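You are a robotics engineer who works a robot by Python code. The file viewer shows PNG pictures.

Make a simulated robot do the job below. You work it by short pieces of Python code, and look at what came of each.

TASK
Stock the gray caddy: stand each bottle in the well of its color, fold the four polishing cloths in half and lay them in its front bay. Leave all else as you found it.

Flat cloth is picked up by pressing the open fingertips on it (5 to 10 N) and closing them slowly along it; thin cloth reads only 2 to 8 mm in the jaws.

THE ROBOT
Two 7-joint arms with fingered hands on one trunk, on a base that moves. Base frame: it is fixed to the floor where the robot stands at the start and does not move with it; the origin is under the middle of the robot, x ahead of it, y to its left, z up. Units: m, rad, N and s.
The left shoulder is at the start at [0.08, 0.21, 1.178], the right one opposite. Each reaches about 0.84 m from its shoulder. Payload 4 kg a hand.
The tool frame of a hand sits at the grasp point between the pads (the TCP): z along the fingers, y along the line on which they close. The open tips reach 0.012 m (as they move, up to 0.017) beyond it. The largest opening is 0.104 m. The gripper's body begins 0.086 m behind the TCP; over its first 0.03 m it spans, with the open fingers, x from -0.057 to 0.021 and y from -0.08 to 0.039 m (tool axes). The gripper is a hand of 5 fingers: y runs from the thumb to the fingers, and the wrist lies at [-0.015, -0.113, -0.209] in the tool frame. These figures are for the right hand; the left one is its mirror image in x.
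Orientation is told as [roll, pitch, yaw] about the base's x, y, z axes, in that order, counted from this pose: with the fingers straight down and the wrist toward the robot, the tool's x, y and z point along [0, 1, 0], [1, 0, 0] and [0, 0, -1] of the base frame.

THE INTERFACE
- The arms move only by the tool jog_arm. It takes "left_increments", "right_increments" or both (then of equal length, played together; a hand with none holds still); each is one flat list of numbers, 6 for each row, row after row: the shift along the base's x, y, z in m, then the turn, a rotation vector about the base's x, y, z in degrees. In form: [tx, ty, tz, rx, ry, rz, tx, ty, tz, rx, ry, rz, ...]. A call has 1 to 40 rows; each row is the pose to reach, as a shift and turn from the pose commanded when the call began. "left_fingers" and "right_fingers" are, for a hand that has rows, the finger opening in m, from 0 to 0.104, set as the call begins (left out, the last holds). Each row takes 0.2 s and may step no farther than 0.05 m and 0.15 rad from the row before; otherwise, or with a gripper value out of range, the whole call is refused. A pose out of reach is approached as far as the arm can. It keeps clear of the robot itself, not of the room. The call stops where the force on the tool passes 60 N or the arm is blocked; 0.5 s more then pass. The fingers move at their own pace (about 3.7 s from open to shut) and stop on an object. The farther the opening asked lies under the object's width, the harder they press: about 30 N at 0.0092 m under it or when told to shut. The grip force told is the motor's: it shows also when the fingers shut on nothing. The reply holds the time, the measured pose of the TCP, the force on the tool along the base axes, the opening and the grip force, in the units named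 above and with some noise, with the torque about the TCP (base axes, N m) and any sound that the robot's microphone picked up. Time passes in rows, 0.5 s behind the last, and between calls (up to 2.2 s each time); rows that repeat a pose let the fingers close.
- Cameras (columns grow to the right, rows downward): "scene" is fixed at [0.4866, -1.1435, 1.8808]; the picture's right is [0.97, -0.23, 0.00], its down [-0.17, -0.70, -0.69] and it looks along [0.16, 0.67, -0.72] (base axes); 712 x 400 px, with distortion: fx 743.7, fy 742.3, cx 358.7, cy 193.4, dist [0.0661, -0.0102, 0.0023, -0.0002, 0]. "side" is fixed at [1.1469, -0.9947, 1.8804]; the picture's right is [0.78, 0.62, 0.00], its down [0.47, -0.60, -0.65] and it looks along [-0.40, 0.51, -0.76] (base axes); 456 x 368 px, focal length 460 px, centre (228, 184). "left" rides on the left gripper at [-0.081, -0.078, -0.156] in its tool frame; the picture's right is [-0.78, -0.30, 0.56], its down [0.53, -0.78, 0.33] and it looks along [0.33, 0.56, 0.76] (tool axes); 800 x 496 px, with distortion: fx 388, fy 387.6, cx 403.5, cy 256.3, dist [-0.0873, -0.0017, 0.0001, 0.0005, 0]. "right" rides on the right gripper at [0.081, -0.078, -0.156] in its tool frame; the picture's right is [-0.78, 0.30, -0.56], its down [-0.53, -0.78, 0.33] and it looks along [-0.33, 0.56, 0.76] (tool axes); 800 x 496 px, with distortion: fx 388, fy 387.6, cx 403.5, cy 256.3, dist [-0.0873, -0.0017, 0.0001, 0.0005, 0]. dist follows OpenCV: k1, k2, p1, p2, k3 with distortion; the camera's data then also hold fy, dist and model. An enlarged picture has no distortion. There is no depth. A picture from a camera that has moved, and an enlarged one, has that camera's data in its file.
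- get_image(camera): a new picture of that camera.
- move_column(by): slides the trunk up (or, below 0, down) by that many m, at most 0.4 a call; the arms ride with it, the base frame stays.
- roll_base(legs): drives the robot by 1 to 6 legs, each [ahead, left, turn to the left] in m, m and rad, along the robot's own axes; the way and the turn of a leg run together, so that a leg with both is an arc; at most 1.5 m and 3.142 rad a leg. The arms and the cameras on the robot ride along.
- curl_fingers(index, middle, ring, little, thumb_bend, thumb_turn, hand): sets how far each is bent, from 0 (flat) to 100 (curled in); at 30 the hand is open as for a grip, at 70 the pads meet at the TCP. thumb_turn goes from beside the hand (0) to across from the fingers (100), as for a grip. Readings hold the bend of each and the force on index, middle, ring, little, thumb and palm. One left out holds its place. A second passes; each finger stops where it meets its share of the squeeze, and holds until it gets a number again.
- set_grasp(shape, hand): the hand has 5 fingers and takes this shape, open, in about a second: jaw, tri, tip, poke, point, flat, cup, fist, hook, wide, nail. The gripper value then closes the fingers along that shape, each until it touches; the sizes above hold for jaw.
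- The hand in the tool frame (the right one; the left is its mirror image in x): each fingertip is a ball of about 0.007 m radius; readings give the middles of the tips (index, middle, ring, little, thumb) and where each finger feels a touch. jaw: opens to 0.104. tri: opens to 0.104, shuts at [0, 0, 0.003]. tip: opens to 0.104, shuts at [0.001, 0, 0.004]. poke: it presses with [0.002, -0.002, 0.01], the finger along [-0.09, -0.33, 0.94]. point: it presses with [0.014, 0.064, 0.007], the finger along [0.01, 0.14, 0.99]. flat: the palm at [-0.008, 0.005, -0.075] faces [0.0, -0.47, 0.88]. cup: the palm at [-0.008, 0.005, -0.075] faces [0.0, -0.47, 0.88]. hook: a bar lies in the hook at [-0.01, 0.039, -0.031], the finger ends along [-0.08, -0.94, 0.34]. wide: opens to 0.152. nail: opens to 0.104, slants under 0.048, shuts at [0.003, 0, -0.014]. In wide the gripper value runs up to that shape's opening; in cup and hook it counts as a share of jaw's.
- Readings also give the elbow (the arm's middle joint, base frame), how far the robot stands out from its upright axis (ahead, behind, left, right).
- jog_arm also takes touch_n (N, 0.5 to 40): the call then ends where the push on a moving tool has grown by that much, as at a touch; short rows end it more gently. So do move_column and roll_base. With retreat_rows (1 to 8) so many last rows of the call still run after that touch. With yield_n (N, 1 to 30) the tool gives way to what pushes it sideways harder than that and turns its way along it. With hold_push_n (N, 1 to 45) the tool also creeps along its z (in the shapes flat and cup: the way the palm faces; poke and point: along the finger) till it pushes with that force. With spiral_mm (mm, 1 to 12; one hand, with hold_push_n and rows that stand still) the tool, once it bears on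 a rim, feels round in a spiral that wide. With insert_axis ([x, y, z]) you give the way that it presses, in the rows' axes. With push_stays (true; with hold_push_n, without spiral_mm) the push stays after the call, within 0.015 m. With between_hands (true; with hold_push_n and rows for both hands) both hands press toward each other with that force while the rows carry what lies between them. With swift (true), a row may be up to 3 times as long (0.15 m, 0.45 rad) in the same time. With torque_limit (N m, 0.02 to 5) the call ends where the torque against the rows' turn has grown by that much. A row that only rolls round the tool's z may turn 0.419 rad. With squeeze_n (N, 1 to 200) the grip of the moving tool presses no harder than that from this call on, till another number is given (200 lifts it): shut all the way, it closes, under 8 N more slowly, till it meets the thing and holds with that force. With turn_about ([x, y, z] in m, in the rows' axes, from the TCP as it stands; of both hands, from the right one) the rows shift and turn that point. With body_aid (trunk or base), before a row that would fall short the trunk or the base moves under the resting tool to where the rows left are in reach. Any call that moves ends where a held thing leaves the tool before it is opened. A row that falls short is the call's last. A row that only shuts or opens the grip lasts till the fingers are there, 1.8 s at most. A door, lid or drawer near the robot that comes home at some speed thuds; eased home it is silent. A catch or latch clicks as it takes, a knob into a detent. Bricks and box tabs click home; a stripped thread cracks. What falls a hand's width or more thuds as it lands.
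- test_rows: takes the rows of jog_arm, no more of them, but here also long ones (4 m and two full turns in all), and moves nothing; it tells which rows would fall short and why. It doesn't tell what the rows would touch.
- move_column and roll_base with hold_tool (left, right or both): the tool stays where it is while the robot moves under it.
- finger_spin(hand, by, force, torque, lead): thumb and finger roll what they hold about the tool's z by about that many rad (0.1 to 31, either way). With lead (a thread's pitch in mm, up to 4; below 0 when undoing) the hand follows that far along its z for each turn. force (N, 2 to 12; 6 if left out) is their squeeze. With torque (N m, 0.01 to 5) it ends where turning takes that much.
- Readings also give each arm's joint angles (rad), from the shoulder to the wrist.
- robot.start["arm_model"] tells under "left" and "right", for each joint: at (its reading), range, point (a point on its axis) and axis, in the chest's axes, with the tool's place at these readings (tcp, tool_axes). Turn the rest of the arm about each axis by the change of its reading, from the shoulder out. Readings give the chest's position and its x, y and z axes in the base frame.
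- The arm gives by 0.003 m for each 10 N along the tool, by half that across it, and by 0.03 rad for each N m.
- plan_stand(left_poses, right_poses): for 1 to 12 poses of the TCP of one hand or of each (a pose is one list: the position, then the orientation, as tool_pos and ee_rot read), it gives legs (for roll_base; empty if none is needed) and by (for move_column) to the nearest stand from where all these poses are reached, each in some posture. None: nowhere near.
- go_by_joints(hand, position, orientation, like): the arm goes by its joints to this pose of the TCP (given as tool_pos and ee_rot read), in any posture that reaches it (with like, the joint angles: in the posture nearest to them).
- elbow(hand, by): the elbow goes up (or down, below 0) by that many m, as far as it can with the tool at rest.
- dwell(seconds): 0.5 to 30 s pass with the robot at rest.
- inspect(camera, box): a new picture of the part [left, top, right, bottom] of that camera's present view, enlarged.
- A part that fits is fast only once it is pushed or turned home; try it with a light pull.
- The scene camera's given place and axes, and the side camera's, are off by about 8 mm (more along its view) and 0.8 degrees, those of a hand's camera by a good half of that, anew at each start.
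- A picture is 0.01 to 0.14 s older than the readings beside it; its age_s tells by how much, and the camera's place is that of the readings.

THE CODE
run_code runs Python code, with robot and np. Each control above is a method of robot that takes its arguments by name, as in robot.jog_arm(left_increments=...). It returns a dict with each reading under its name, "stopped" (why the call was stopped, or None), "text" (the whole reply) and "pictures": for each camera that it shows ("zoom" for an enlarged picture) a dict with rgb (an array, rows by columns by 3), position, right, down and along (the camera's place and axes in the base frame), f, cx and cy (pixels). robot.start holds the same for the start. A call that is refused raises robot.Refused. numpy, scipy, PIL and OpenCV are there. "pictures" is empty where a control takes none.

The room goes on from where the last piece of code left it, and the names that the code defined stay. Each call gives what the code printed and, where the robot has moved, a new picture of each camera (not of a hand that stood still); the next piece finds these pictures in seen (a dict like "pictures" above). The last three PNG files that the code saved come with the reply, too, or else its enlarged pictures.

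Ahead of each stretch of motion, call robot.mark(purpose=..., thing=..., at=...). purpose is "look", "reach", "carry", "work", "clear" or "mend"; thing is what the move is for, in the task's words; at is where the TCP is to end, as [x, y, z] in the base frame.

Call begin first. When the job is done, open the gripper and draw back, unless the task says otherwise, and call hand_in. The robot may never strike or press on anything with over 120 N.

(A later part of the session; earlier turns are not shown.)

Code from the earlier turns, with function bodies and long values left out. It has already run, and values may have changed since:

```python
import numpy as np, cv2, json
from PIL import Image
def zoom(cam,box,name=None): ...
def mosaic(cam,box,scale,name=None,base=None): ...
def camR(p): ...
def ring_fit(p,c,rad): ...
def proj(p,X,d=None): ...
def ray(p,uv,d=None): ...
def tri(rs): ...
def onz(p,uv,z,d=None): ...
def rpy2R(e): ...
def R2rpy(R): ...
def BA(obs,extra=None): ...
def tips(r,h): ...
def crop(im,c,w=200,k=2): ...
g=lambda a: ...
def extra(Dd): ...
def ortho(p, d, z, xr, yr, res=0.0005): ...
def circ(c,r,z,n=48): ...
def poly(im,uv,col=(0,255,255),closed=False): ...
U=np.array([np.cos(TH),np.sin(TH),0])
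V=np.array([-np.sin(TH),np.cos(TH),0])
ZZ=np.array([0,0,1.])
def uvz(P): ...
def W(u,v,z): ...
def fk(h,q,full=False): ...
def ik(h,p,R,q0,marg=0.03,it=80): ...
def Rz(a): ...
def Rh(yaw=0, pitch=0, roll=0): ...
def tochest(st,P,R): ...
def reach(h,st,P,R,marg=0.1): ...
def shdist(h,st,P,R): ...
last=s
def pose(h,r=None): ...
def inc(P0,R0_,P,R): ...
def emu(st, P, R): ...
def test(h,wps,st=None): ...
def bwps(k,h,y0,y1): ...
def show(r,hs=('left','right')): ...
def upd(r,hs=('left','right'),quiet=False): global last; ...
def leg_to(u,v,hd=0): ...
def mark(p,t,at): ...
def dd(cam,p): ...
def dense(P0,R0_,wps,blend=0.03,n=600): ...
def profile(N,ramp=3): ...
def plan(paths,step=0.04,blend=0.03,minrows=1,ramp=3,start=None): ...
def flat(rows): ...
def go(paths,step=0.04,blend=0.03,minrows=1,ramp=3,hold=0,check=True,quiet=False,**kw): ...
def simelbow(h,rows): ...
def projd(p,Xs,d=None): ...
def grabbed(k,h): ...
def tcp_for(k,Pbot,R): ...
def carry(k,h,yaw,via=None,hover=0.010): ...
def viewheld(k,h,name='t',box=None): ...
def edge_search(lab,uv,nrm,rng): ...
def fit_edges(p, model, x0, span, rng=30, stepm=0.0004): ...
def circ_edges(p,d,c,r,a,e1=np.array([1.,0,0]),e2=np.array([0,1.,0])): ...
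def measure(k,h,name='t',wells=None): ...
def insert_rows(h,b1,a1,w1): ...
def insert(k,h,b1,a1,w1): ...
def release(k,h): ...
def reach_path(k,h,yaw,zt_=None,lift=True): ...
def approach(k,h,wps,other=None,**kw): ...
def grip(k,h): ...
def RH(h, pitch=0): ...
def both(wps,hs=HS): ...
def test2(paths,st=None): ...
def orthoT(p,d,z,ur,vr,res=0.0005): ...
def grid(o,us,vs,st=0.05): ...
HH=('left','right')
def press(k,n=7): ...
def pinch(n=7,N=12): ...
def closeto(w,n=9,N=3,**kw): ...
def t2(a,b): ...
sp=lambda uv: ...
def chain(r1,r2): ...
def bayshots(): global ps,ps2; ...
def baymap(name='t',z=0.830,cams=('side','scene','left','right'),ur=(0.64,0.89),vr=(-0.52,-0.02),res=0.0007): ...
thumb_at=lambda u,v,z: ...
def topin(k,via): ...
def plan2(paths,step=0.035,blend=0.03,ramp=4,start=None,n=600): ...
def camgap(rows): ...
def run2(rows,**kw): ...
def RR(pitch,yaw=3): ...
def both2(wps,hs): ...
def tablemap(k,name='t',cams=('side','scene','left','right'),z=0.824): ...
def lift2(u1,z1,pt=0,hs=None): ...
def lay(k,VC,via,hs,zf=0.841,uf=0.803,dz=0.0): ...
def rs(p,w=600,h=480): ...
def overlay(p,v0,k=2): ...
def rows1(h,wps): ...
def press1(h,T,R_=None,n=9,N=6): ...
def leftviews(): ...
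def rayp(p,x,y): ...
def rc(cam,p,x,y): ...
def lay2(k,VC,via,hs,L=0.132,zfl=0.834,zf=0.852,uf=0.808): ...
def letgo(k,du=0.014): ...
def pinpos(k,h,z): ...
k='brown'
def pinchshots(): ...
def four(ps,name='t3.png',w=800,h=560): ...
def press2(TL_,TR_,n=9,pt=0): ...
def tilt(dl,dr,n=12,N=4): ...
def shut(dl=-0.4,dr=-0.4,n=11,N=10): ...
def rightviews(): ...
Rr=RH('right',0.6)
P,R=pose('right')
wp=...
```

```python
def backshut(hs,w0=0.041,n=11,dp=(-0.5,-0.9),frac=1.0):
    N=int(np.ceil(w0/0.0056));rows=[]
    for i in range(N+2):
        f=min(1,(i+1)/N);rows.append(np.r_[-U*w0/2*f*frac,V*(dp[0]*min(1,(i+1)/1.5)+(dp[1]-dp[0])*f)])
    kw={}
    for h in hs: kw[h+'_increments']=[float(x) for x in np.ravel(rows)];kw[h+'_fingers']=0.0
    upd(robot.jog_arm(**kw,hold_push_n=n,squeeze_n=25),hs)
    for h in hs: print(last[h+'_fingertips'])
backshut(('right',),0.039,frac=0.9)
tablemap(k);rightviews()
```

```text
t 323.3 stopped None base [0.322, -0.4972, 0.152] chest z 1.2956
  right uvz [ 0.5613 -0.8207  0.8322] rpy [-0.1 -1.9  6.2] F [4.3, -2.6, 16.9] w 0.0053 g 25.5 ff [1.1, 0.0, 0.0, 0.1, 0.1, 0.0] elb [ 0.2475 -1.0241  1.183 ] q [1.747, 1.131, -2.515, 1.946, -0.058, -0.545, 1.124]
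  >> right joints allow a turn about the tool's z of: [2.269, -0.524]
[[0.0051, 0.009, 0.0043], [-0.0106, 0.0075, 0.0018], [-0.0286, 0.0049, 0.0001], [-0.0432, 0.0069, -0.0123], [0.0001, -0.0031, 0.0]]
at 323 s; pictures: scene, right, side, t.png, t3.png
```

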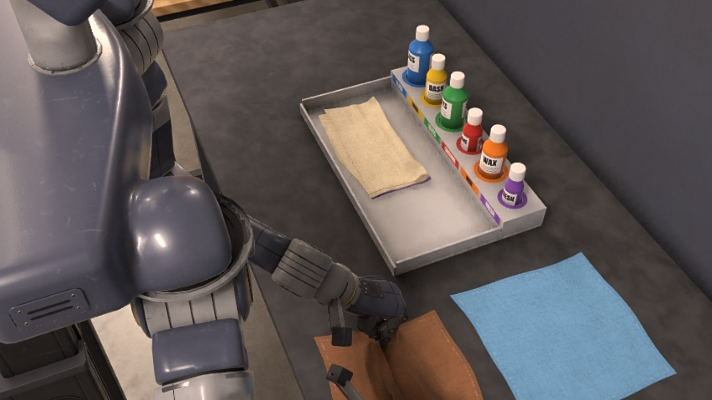

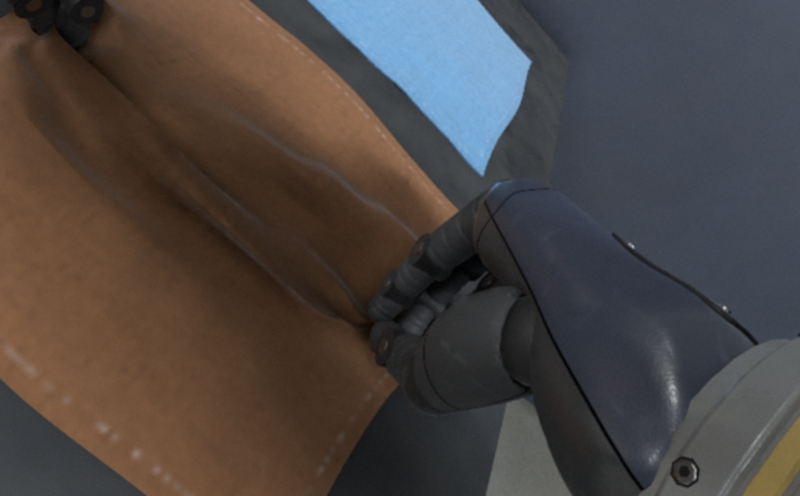

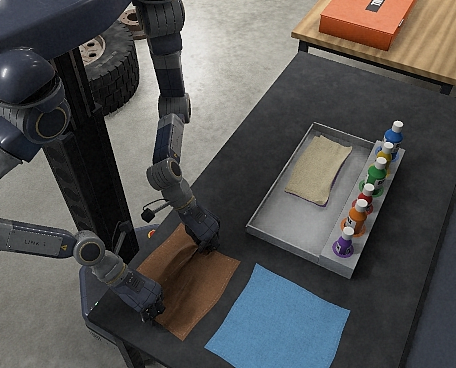

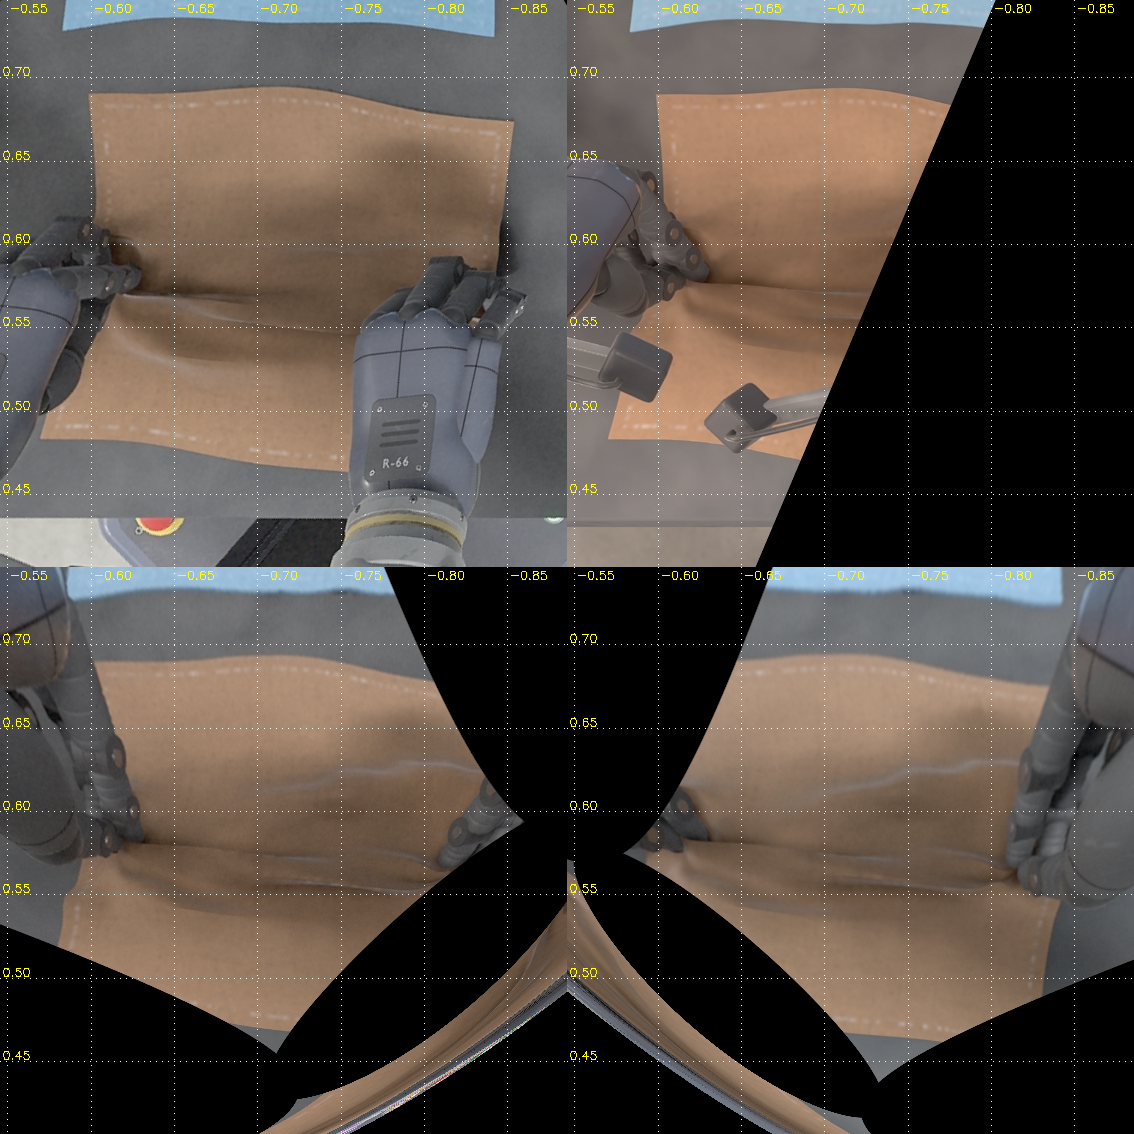

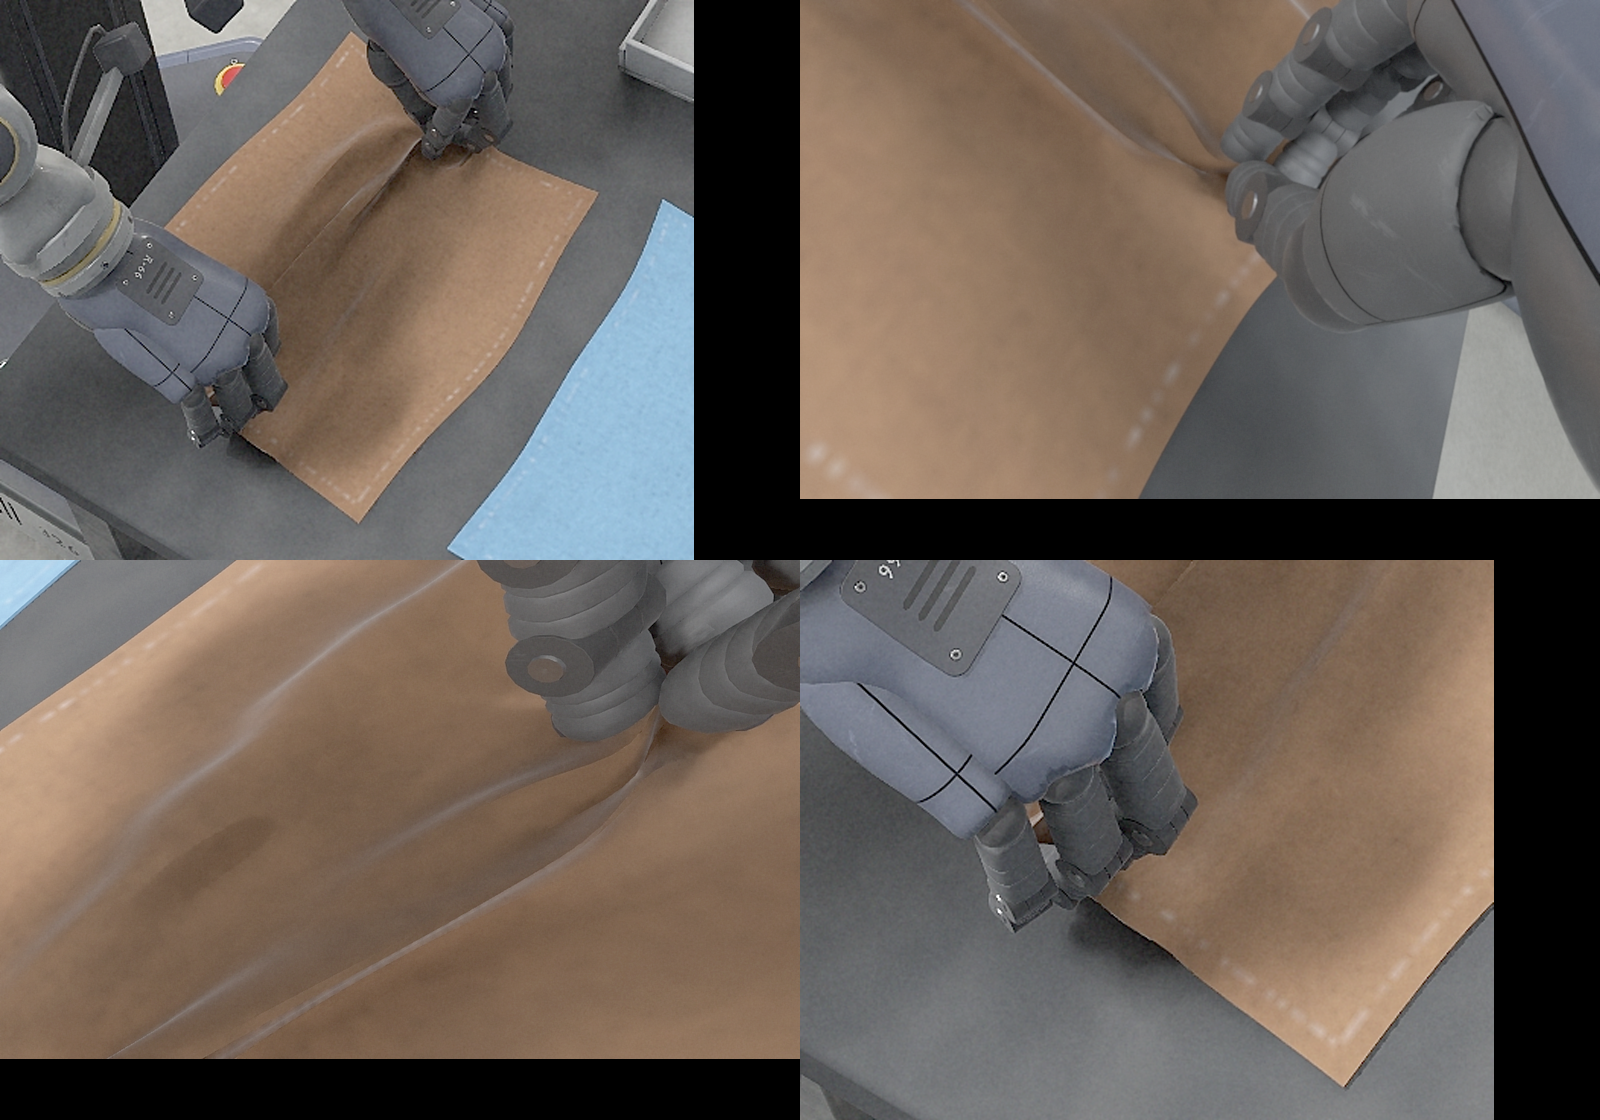

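```python
mark('work','brown polishing cloth',W(0.60,-0.815,1.01))
pth={}
for h,sg in(('left',1),('right',-1)):
    P,R=pose(h);q=uvz(P)
    pth[h]=[(W(q[0],-0.7207+sg*0.1005,0.865),RH(h,0.7)),(W(0.578,-0.72+sg*0.102,0.93),RH(h)),(W(0.595,-0.712+sg*0.1025,1.015),RH(h))]
run2(plan2(pth,0.018,0.03,ramp=3))
a=zoom('side',[100,170,260,330]);b=zoom('scene',[280,230,470,400]);c=zoom('left',[380,0,800,430]);d=zoom('right',[0,0,420,430])
four([a,b,c,d])
```

```text
rows 13 camera gap 0.059
t 326.4 stopped None base [0.322, -0.4971, 0.152] chest z 1.296
  left uvz [ 0.5952 -0.6102  1.0146] rpy [ 0.3 -0.1 -6.2] F [0.3, -4.8, -1.4] w 0.0 g 25.3 ff [0.1, 0.0, 0.0, 0.0, 0.0, 0.1] elb [ 0.3935 -0.3894  1.012 ] q [-0.675, 0.391, -0.353, 1.929, -0.394, -1.864, 0.73]
  right uvz [ 0.5927 -0.8133  1.0083] rpy [0.  0.6 6.2] F [0.0, 3.6, -1.2] w 0.0 g 24.9 ff [0.1, 0.1, 0.0, 0.0, 0.0, 0.0] elb [ 0.3156 -1.0474  1.359 ] q [1.485, 1.749, -2.086, 2.309, 0.675, -0.681, 1.162]
  >> left joints allow a turn about the tool's z of: [4.363, -2.793] | right joints allow a turn about the tool's z of: [1.92, 0.0]
at 327 s; pictures: scene, right, left, side, t3.png
```

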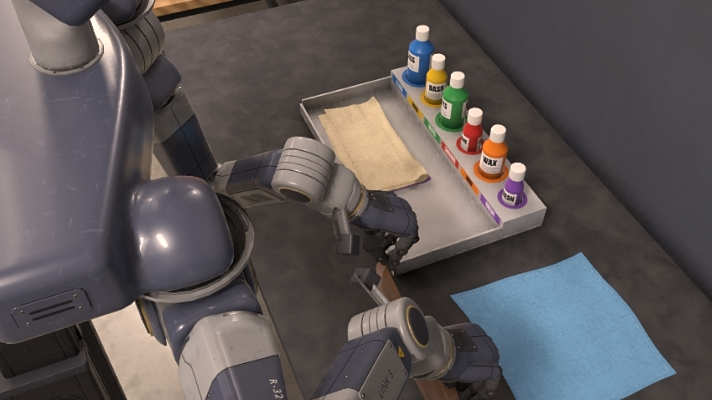

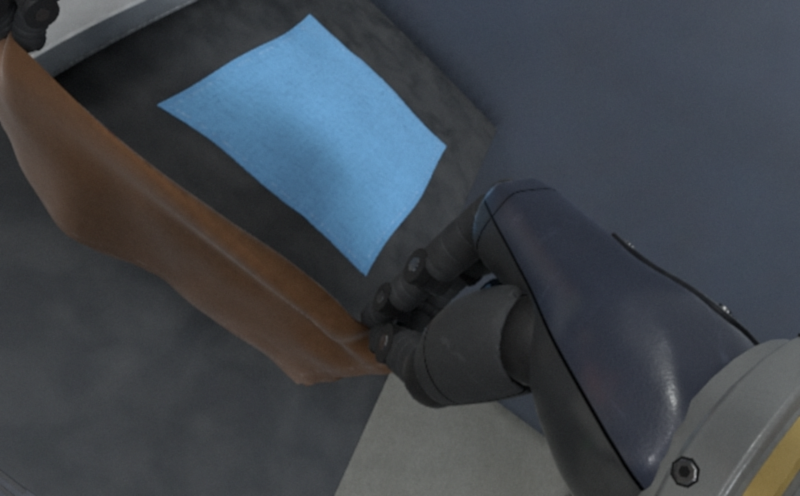

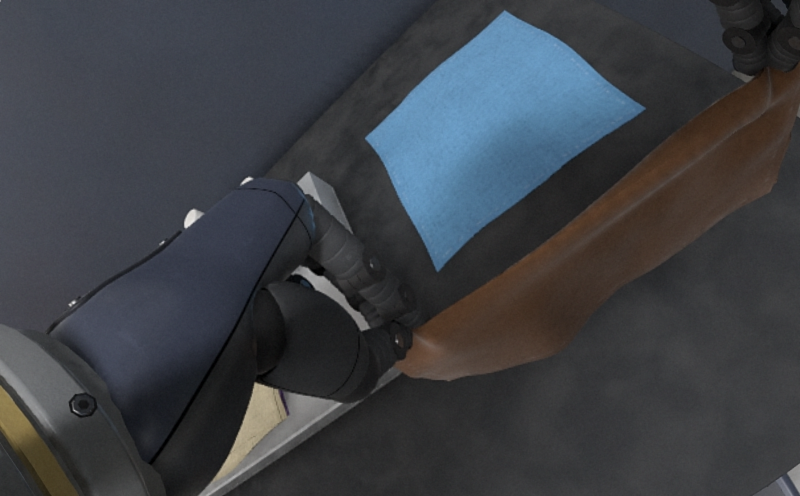

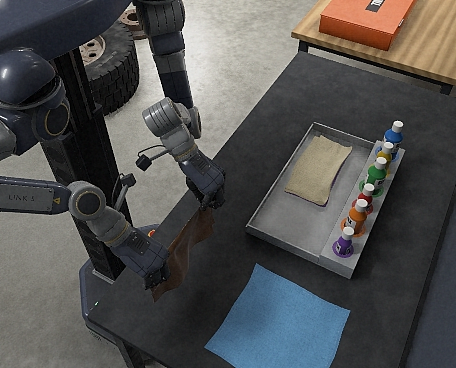

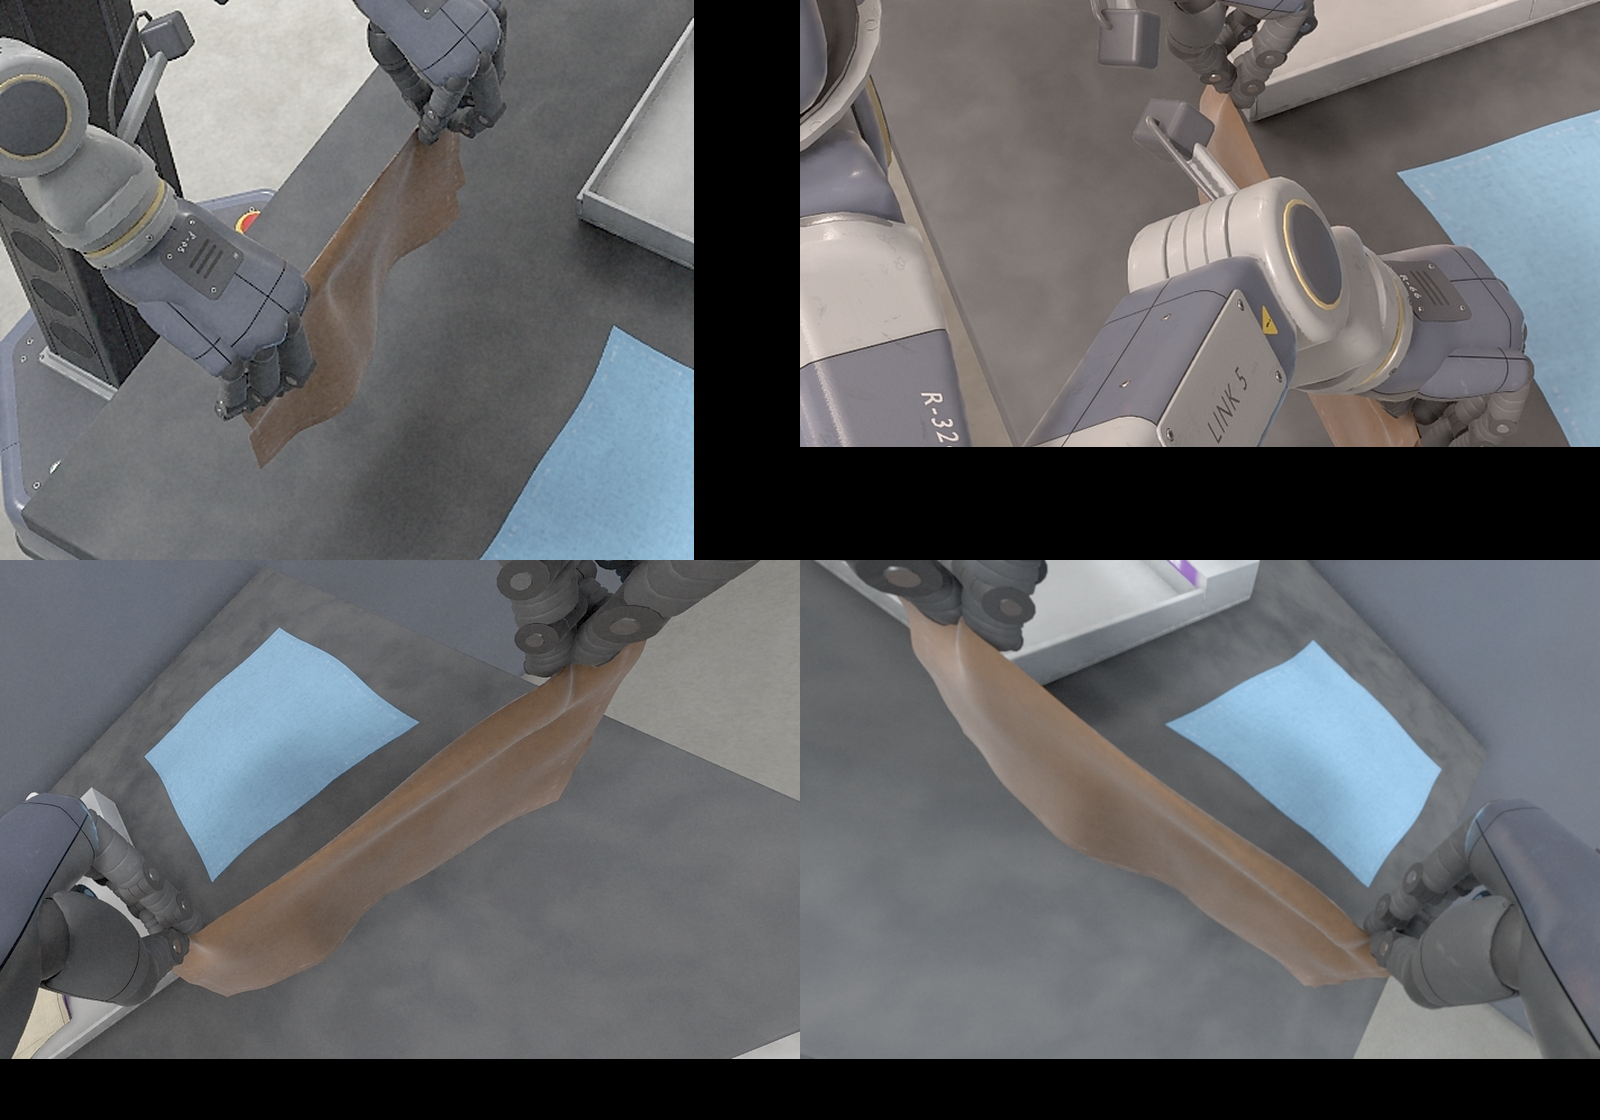

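```python
mark('carry','brown polishing cloth',W(0.808,-0.4375,0.846))
pth=both2([(0.63,-0.60,1.015,0),(0.675,-0.42,1.015,0),(0.684,-0.338,1.005,0)],0.0995)
pth['left']=[(P+0.006*ZZ,R) for P,R in pth['left']]
run2(plan2(pth,0.032,0.04,ramp=4))
a=zoom('side',[215,110,345,250]);b=zoom('scene',[260,60,470,250]);c=zoom('left',[380,0,800,430]);d=zoom('right',[0,0,420,430])
four([a,b,c,d])
```

```text
rows 16 camera gap 0.055
t 330.7 stopped None base [0.3219, -0.4972, 0.152] chest z 1.2958
  left uvz [ 0.6845 -0.2359  1.0097] rpy [-0.4  0.2 -5.8] F [0.0, -4.7, 0.1] w 0.0 g 25.0 ff [0.0, 0.0, 0.1, 0.0, 0.0, 0.0] elb [ 0.3916 -0.3202  1.006 ] q [0.232, 0.33, 0.26, 1.983, 0.269, -1.747, -0.469]
  right uvz [ 0.6834 -0.437   1.0062] rpy [-0.3  0.2  5.9] F [0.7, 1.9, 0.6] w 0.0 g 24.8 ff [0.0, 0.1, 0.1, 0.1, 0.0, 0.1] elb [ 0.6079 -0.7587  1.253 ] q [-0.054, 1.421, -1.703, 1.567, 0.768, -1.447, 1.616]
  >> left joints allow a turn about the tool's z of: [3.316, -2.094] | right joints allow a turn about the tool's z of: [2.094, -3.142]
at 331 s; pictures: scene, right, left, side, t3.png
```

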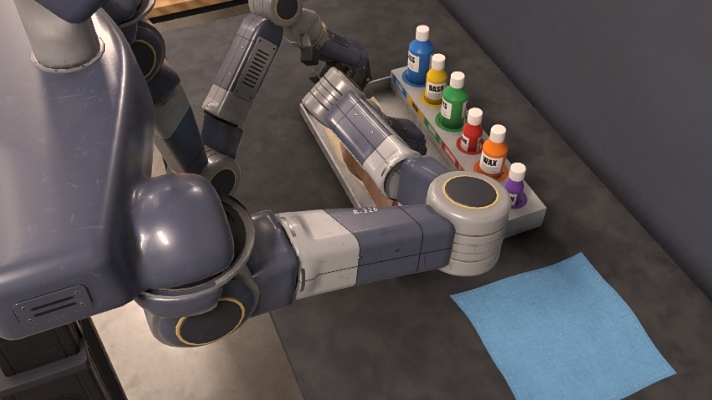

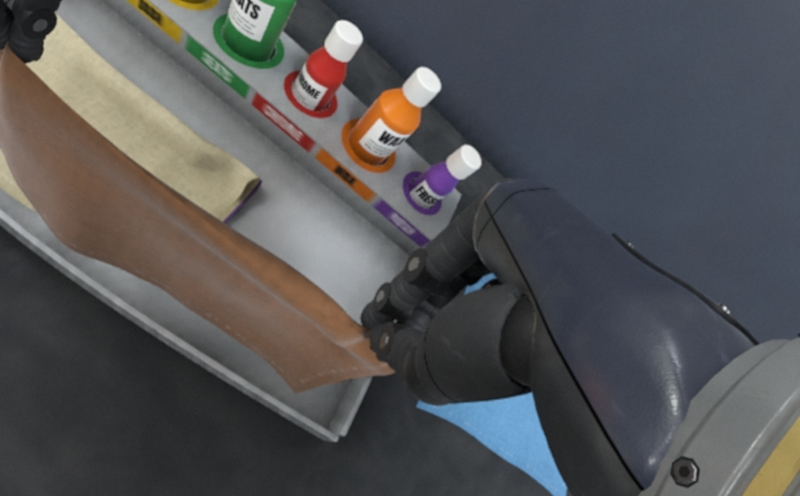

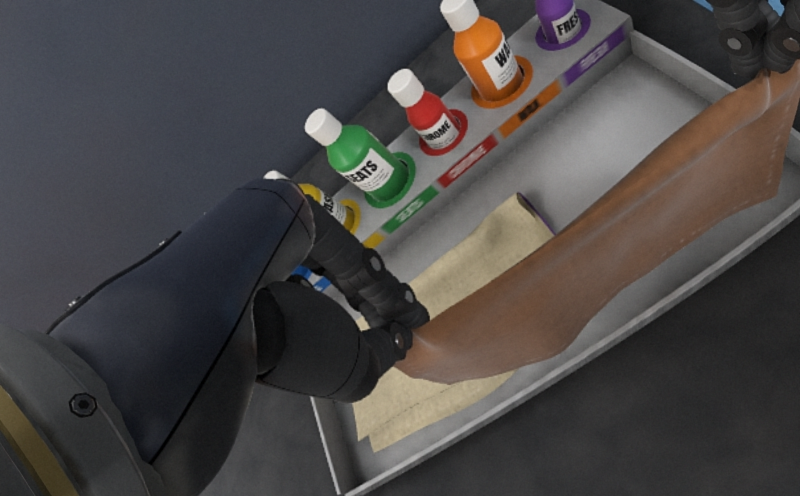

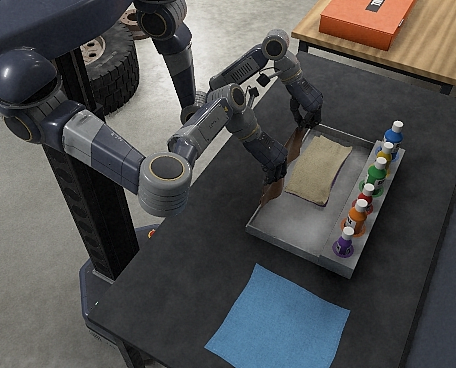

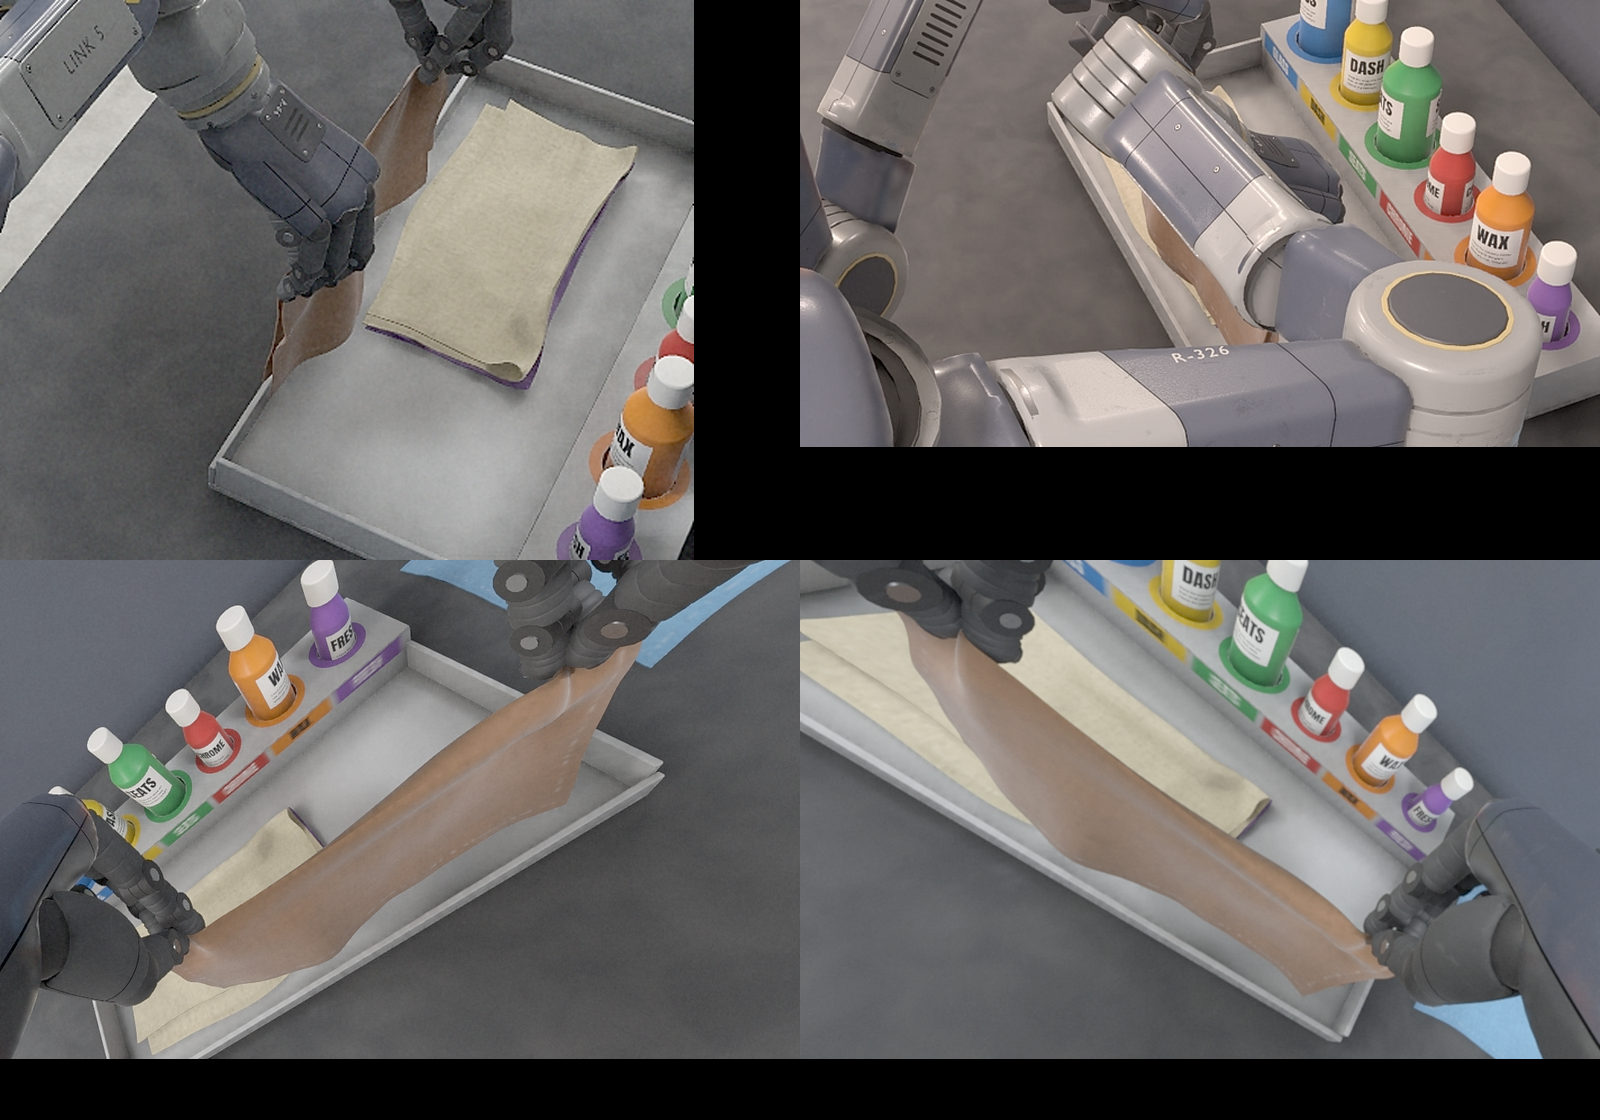

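```python
a=zoom('side',[272,112,322,172]);b=zoom('side',[250,160,300,215]);c=zoom('left',[370,290,600,420]);d=zoom('right',[0,30,220,290])
o=np.zeros((900,1600,3),np.uint8)
for p,(x,y) in zip((a,b,c,d),((0,0),(800,0),(0,400),(800,400))):
    im=g(p['rgb']);o[y:y+im.shape[0],x:x+im.shape[1]]=im
Image.fromarray(o).save('t3.png')
```

```text
at 331 s; pictures: t3.png
```

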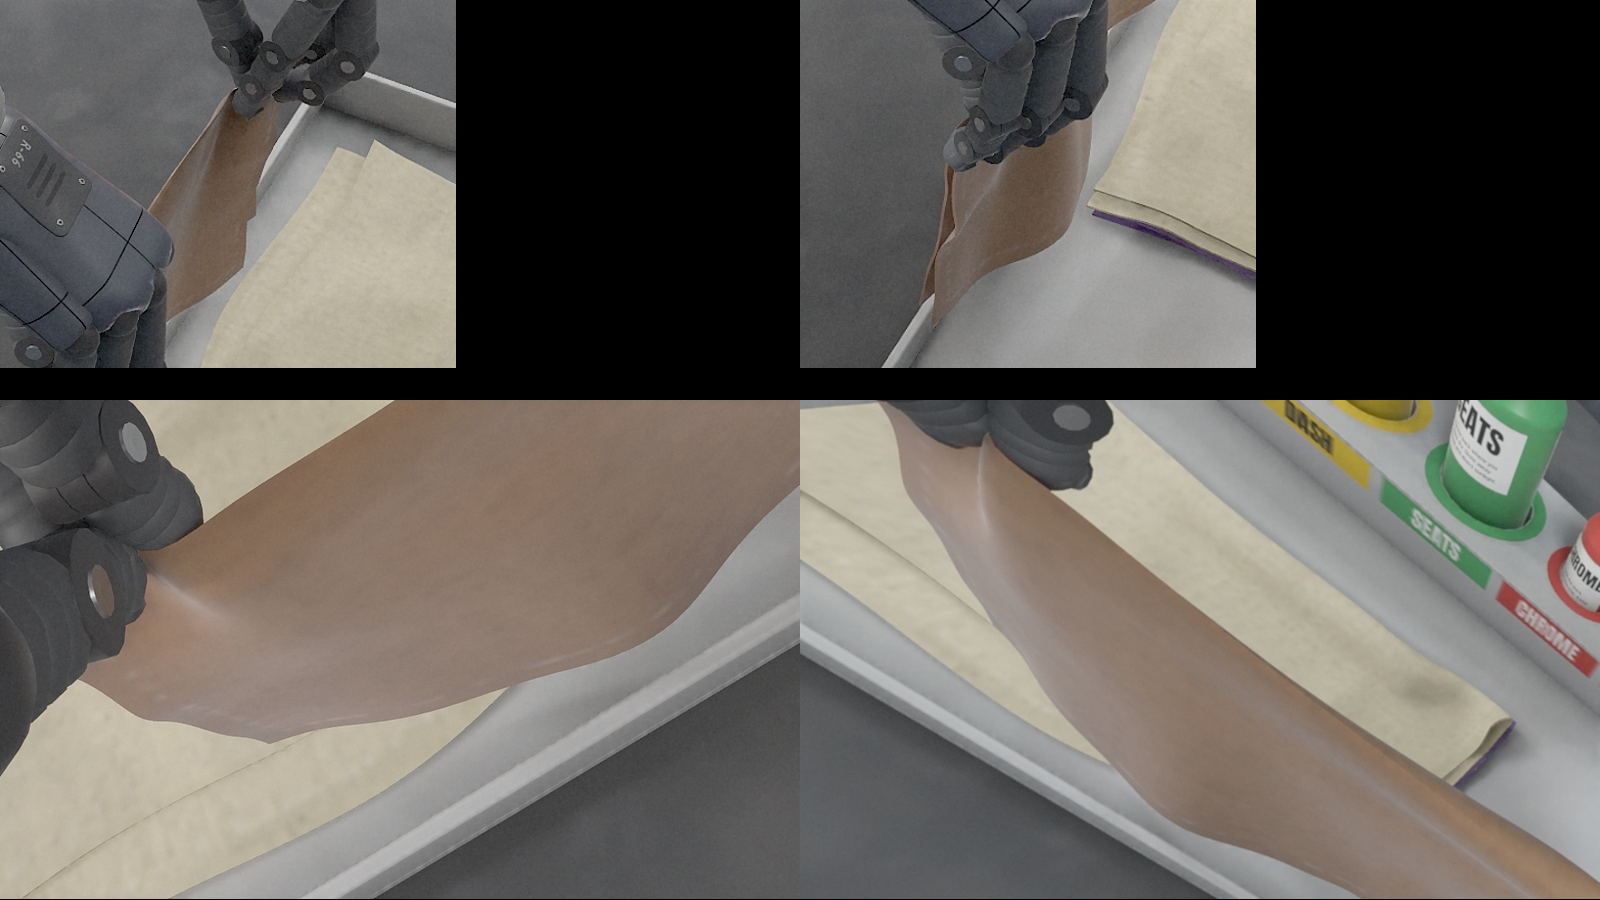

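```python
for px in((256,215),(243,268)):
    r1=rc('side',a,*px);r2=rc('left',c,270,343);X=tri([r1,r2])
    print(uvz(X),np.linalg.norm(np.cross(X-r1[0],r1[1])))
def onu(r,u):
    c_,v_=r;t=(u-c_@U)/(v_@U);return uvz(c_+t*v_)
def onv(r,v):
    c_,v_=r;t=(v-c_@V)/(v_@V);return uvz(c_+t*v_)
for v in(-0.21,-0.225,-0.24): print('far-left',onv(rc('side',a,243,268),v))
for px in((120,305),(133,328)):
    for v in(-0.455,-0.465): print(px,onv(rc('side',b,*px),v))
e=zoom('right',[250,340,400,430]);Image.fromarray(g(e['rgb'])).save('t2.png')
```

```text
[ 0.6823 -0.1968  0.895 ] 0.0002474382648912658
[ 0.6858 -0.1908  0.8607] 0.009118973506573444
far-left [ 0.6843 -0.21    0.8705]
far-left [ 0.6888 -0.225   0.8864]
far-left [ 0.6934 -0.24    0.9023]
(120, 305) [ 0.6685 -0.455   0.8887]
(120, 305) [ 0.6728 -0.465   0.9027]
(133, 328) [ 0.6751 -0.455   0.8775]
(133, 328) [ 0.6793 -0.465   0.8916]
at 331 s; pictures: t2.png
```

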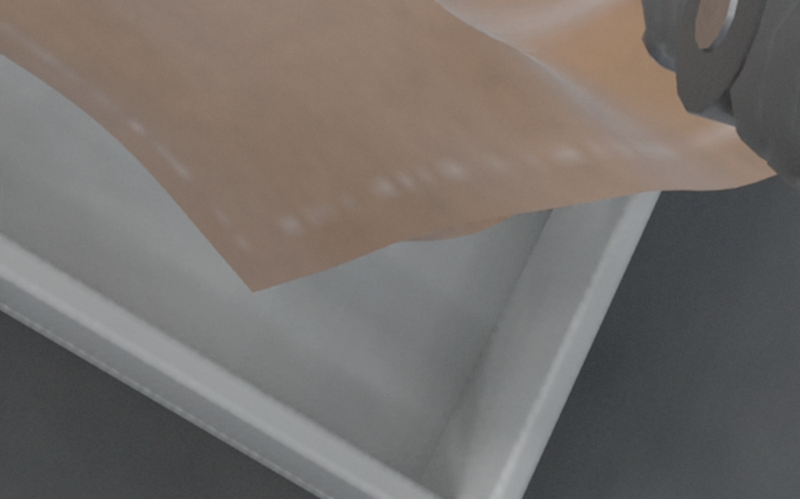

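```python
def onz(r,z):
    c_,v_=r;t=(z-c_[2])/v_[2];return uvz(c_+t*v_)
for px in((400,320),(520,282),(640,243),(700,190),(790,100)): print('L',onz(rc('left',c,*px),0.885))
for px in((320,375),(360,417),(450,445),(560,495)): print('R',onz(rc('right',d,*px),0.885))
for px in((180,272),(230,250),(265,235),(282,190)): print('S',onz(rc('side',b,*px),0.878))
print(onz(rc('right',e,252,291),0.889))
```

```text
L [ 0.6739 -0.2228  0.885 ]
L [ 0.6673 -0.2498  0.885 ]
L [ 0.6613 -0.2748  0.885 ]
L [ 0.6638 -0.2905  0.885 ]
L [ 0.6691 -0.3146  0.885 ]
R [ 0.6642 -0.2519  0.885 ]
R [ 0.6592 -0.2706  0.885 ]
R [ 0.6674 -0.2969  0.885 ]
R [ 0.6736 -0.3377  0.885 ]
S [ 0.6792 -0.4197  0.878 ]
S [ 0.6923 -0.399   0.878 ]
S [ 0.7016 -0.3845  0.878 ]
S [ 0.6975 -0.3586  0.878 ]
[ 0.6627 -0.4464  0.889 ]
at 331 s; pictures: none, as the robot has not moved
```

```python
def sweep(k,VC,hs,u0,uf,L,zfl,zf,pre=[]):
    pth={}
    q=L/0.132
    for h,sg,i in(('left',1,0),('right',-1,1)):
        w=[(u,v,z+zfl[i]-zfl[1]) for u,v,z in pre]+[(u0-0.002,VC,zfl[i]+L+0.015),(u0,VC,zfl[i]+0.129*q),(u0+0.28*(uf-u0),VC,zfl[i]+0.112*q),(u0+0.62*(uf-u0),VC,zfl[i]+0.082*q),(u0+0.9*(uf-u0),VC,zfl[i]+0.046*q),(uf,VC,zf[i])]
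        pth[h]=[(W(u,v+sg*hs,z),RH(h)) for u,v,z in w]
    return pth
mark('carry','brown polishing cloth',W(0.812,-0.436,0.845))
run2(plan2(sweep('brown',-0.338,0.098,0.690,0.812,0.122,(0.836,0.8275),(0.856,0.845)),0.015,0.02,ramp=2))
baymap()
```

```text
rows 16 camera gap 0.052
t 335.4 stopped None base [0.322, -0.4971, 0.152] chest z 1.2952
  left uvz [ 0.8122 -0.242   0.8569] rpy [ 0.1  0.1 -6.2] F [0.6, -1.6, 0.0] w 0.0 g 25.0 ff [0.0, 0.0, 0.1, 0.0, 0.0, 0.0] elb [ 0.4209 -0.3209  1.015 ] q [0.164, 0.433, 0.206, 1.258, 0.215, -1.105, -0.518]
  right uvz [ 0.8129 -0.4373  0.8434] rpy [0.1 0.  5.8] F [0.7, 0.4, 0.9] w 0.0 g 25.3 ff [0.0, 0.1, 0.1, 0.0, 0.0, 0.0] elb [ 0.5858 -0.7135  1.181 ] q [-0.223, 1.164, -1.803, 0.775, 0.716, -0.859, 1.377]
  >> left joints allow a turn about the tool's z of: [1.396, -2.269] | right joints allow a turn about the tool's z of: [0.698, -0.524]
at 335 s; pictures: scene, right, left, side, t.png
```

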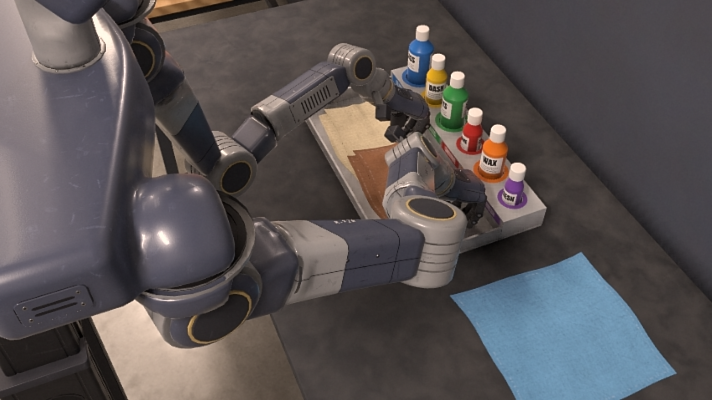

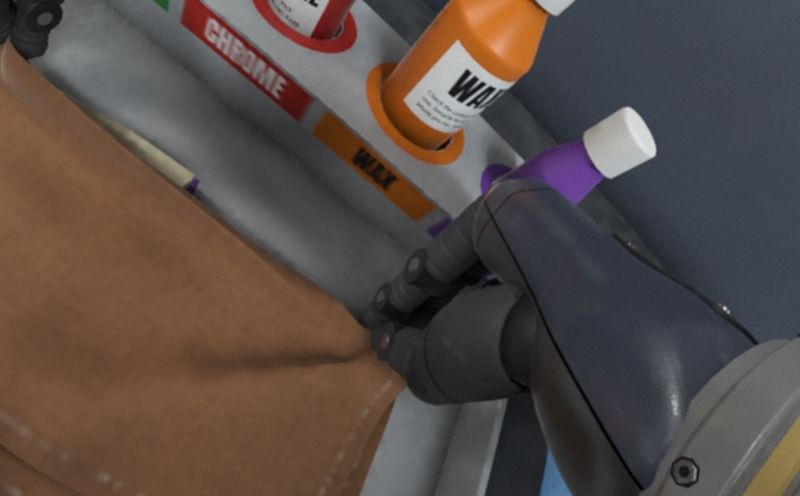

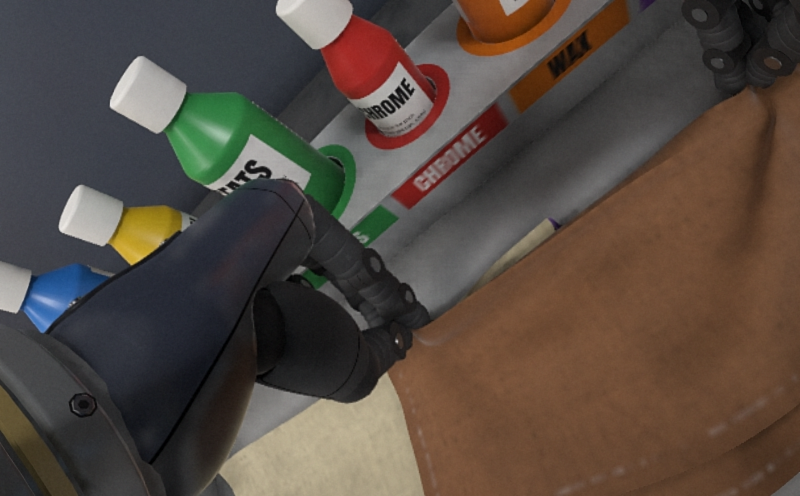

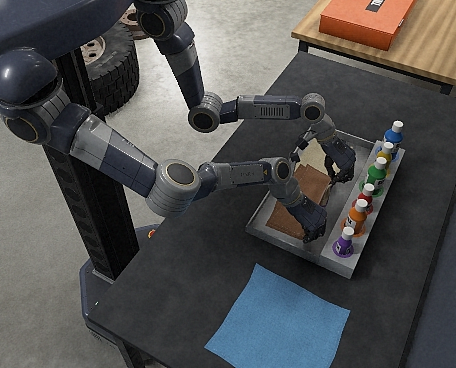

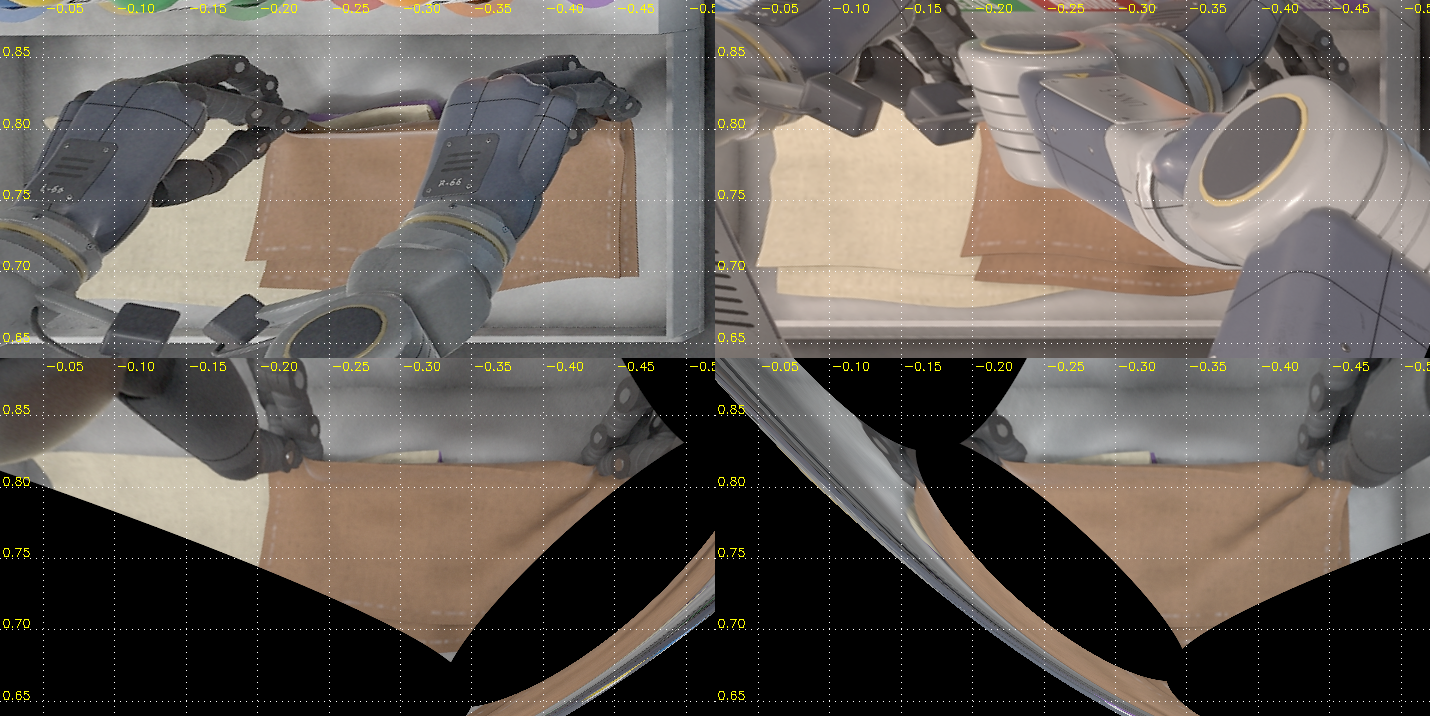

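```python
letgo('brown',du=0.011)
baymap()
tablemap('blue',name='t2',cams=('side','scene'))
```

```text
t 339.0 stopped None base [0.322, -0.4971, 0.152] chest z 1.2955
  left uvz [ 0.8197 -0.2416  0.893 ] rpy [ 0.1  0.1 -6.2] F [0.0, -1.3, -0.3] w 0.0277 g 0.0 ff [0.1, 0.0, 0.0, 0.0, 0.0, 0.1] elb [ 0.4355 -0.3182  1.021 ] q [0.164, 0.483, 0.201, 1.311, 0.195, -1.203, -0.487]
  right uvz [ 0.8206 -0.4391  0.8797] rpy [0.1 0.  5.8] F [1.7, 0.6, 0.2] w 0.0277 g 0.1 ff [0.0, 0.0, 0.1, 0.0, 0.0, 0.0] elb [ 0.5944 -0.723   1.201 ] q [-0.182, 1.234, -1.794, 0.853, 0.763, -0.916, 1.344]
  >> left joints allow a turn about the tool's z of: [1.571, -2.269] | right joints allow a turn about the tool's z of: [0.873, -0.524]
at 339 s; pictures: scene, right, left, side, t.png, t2.png
```

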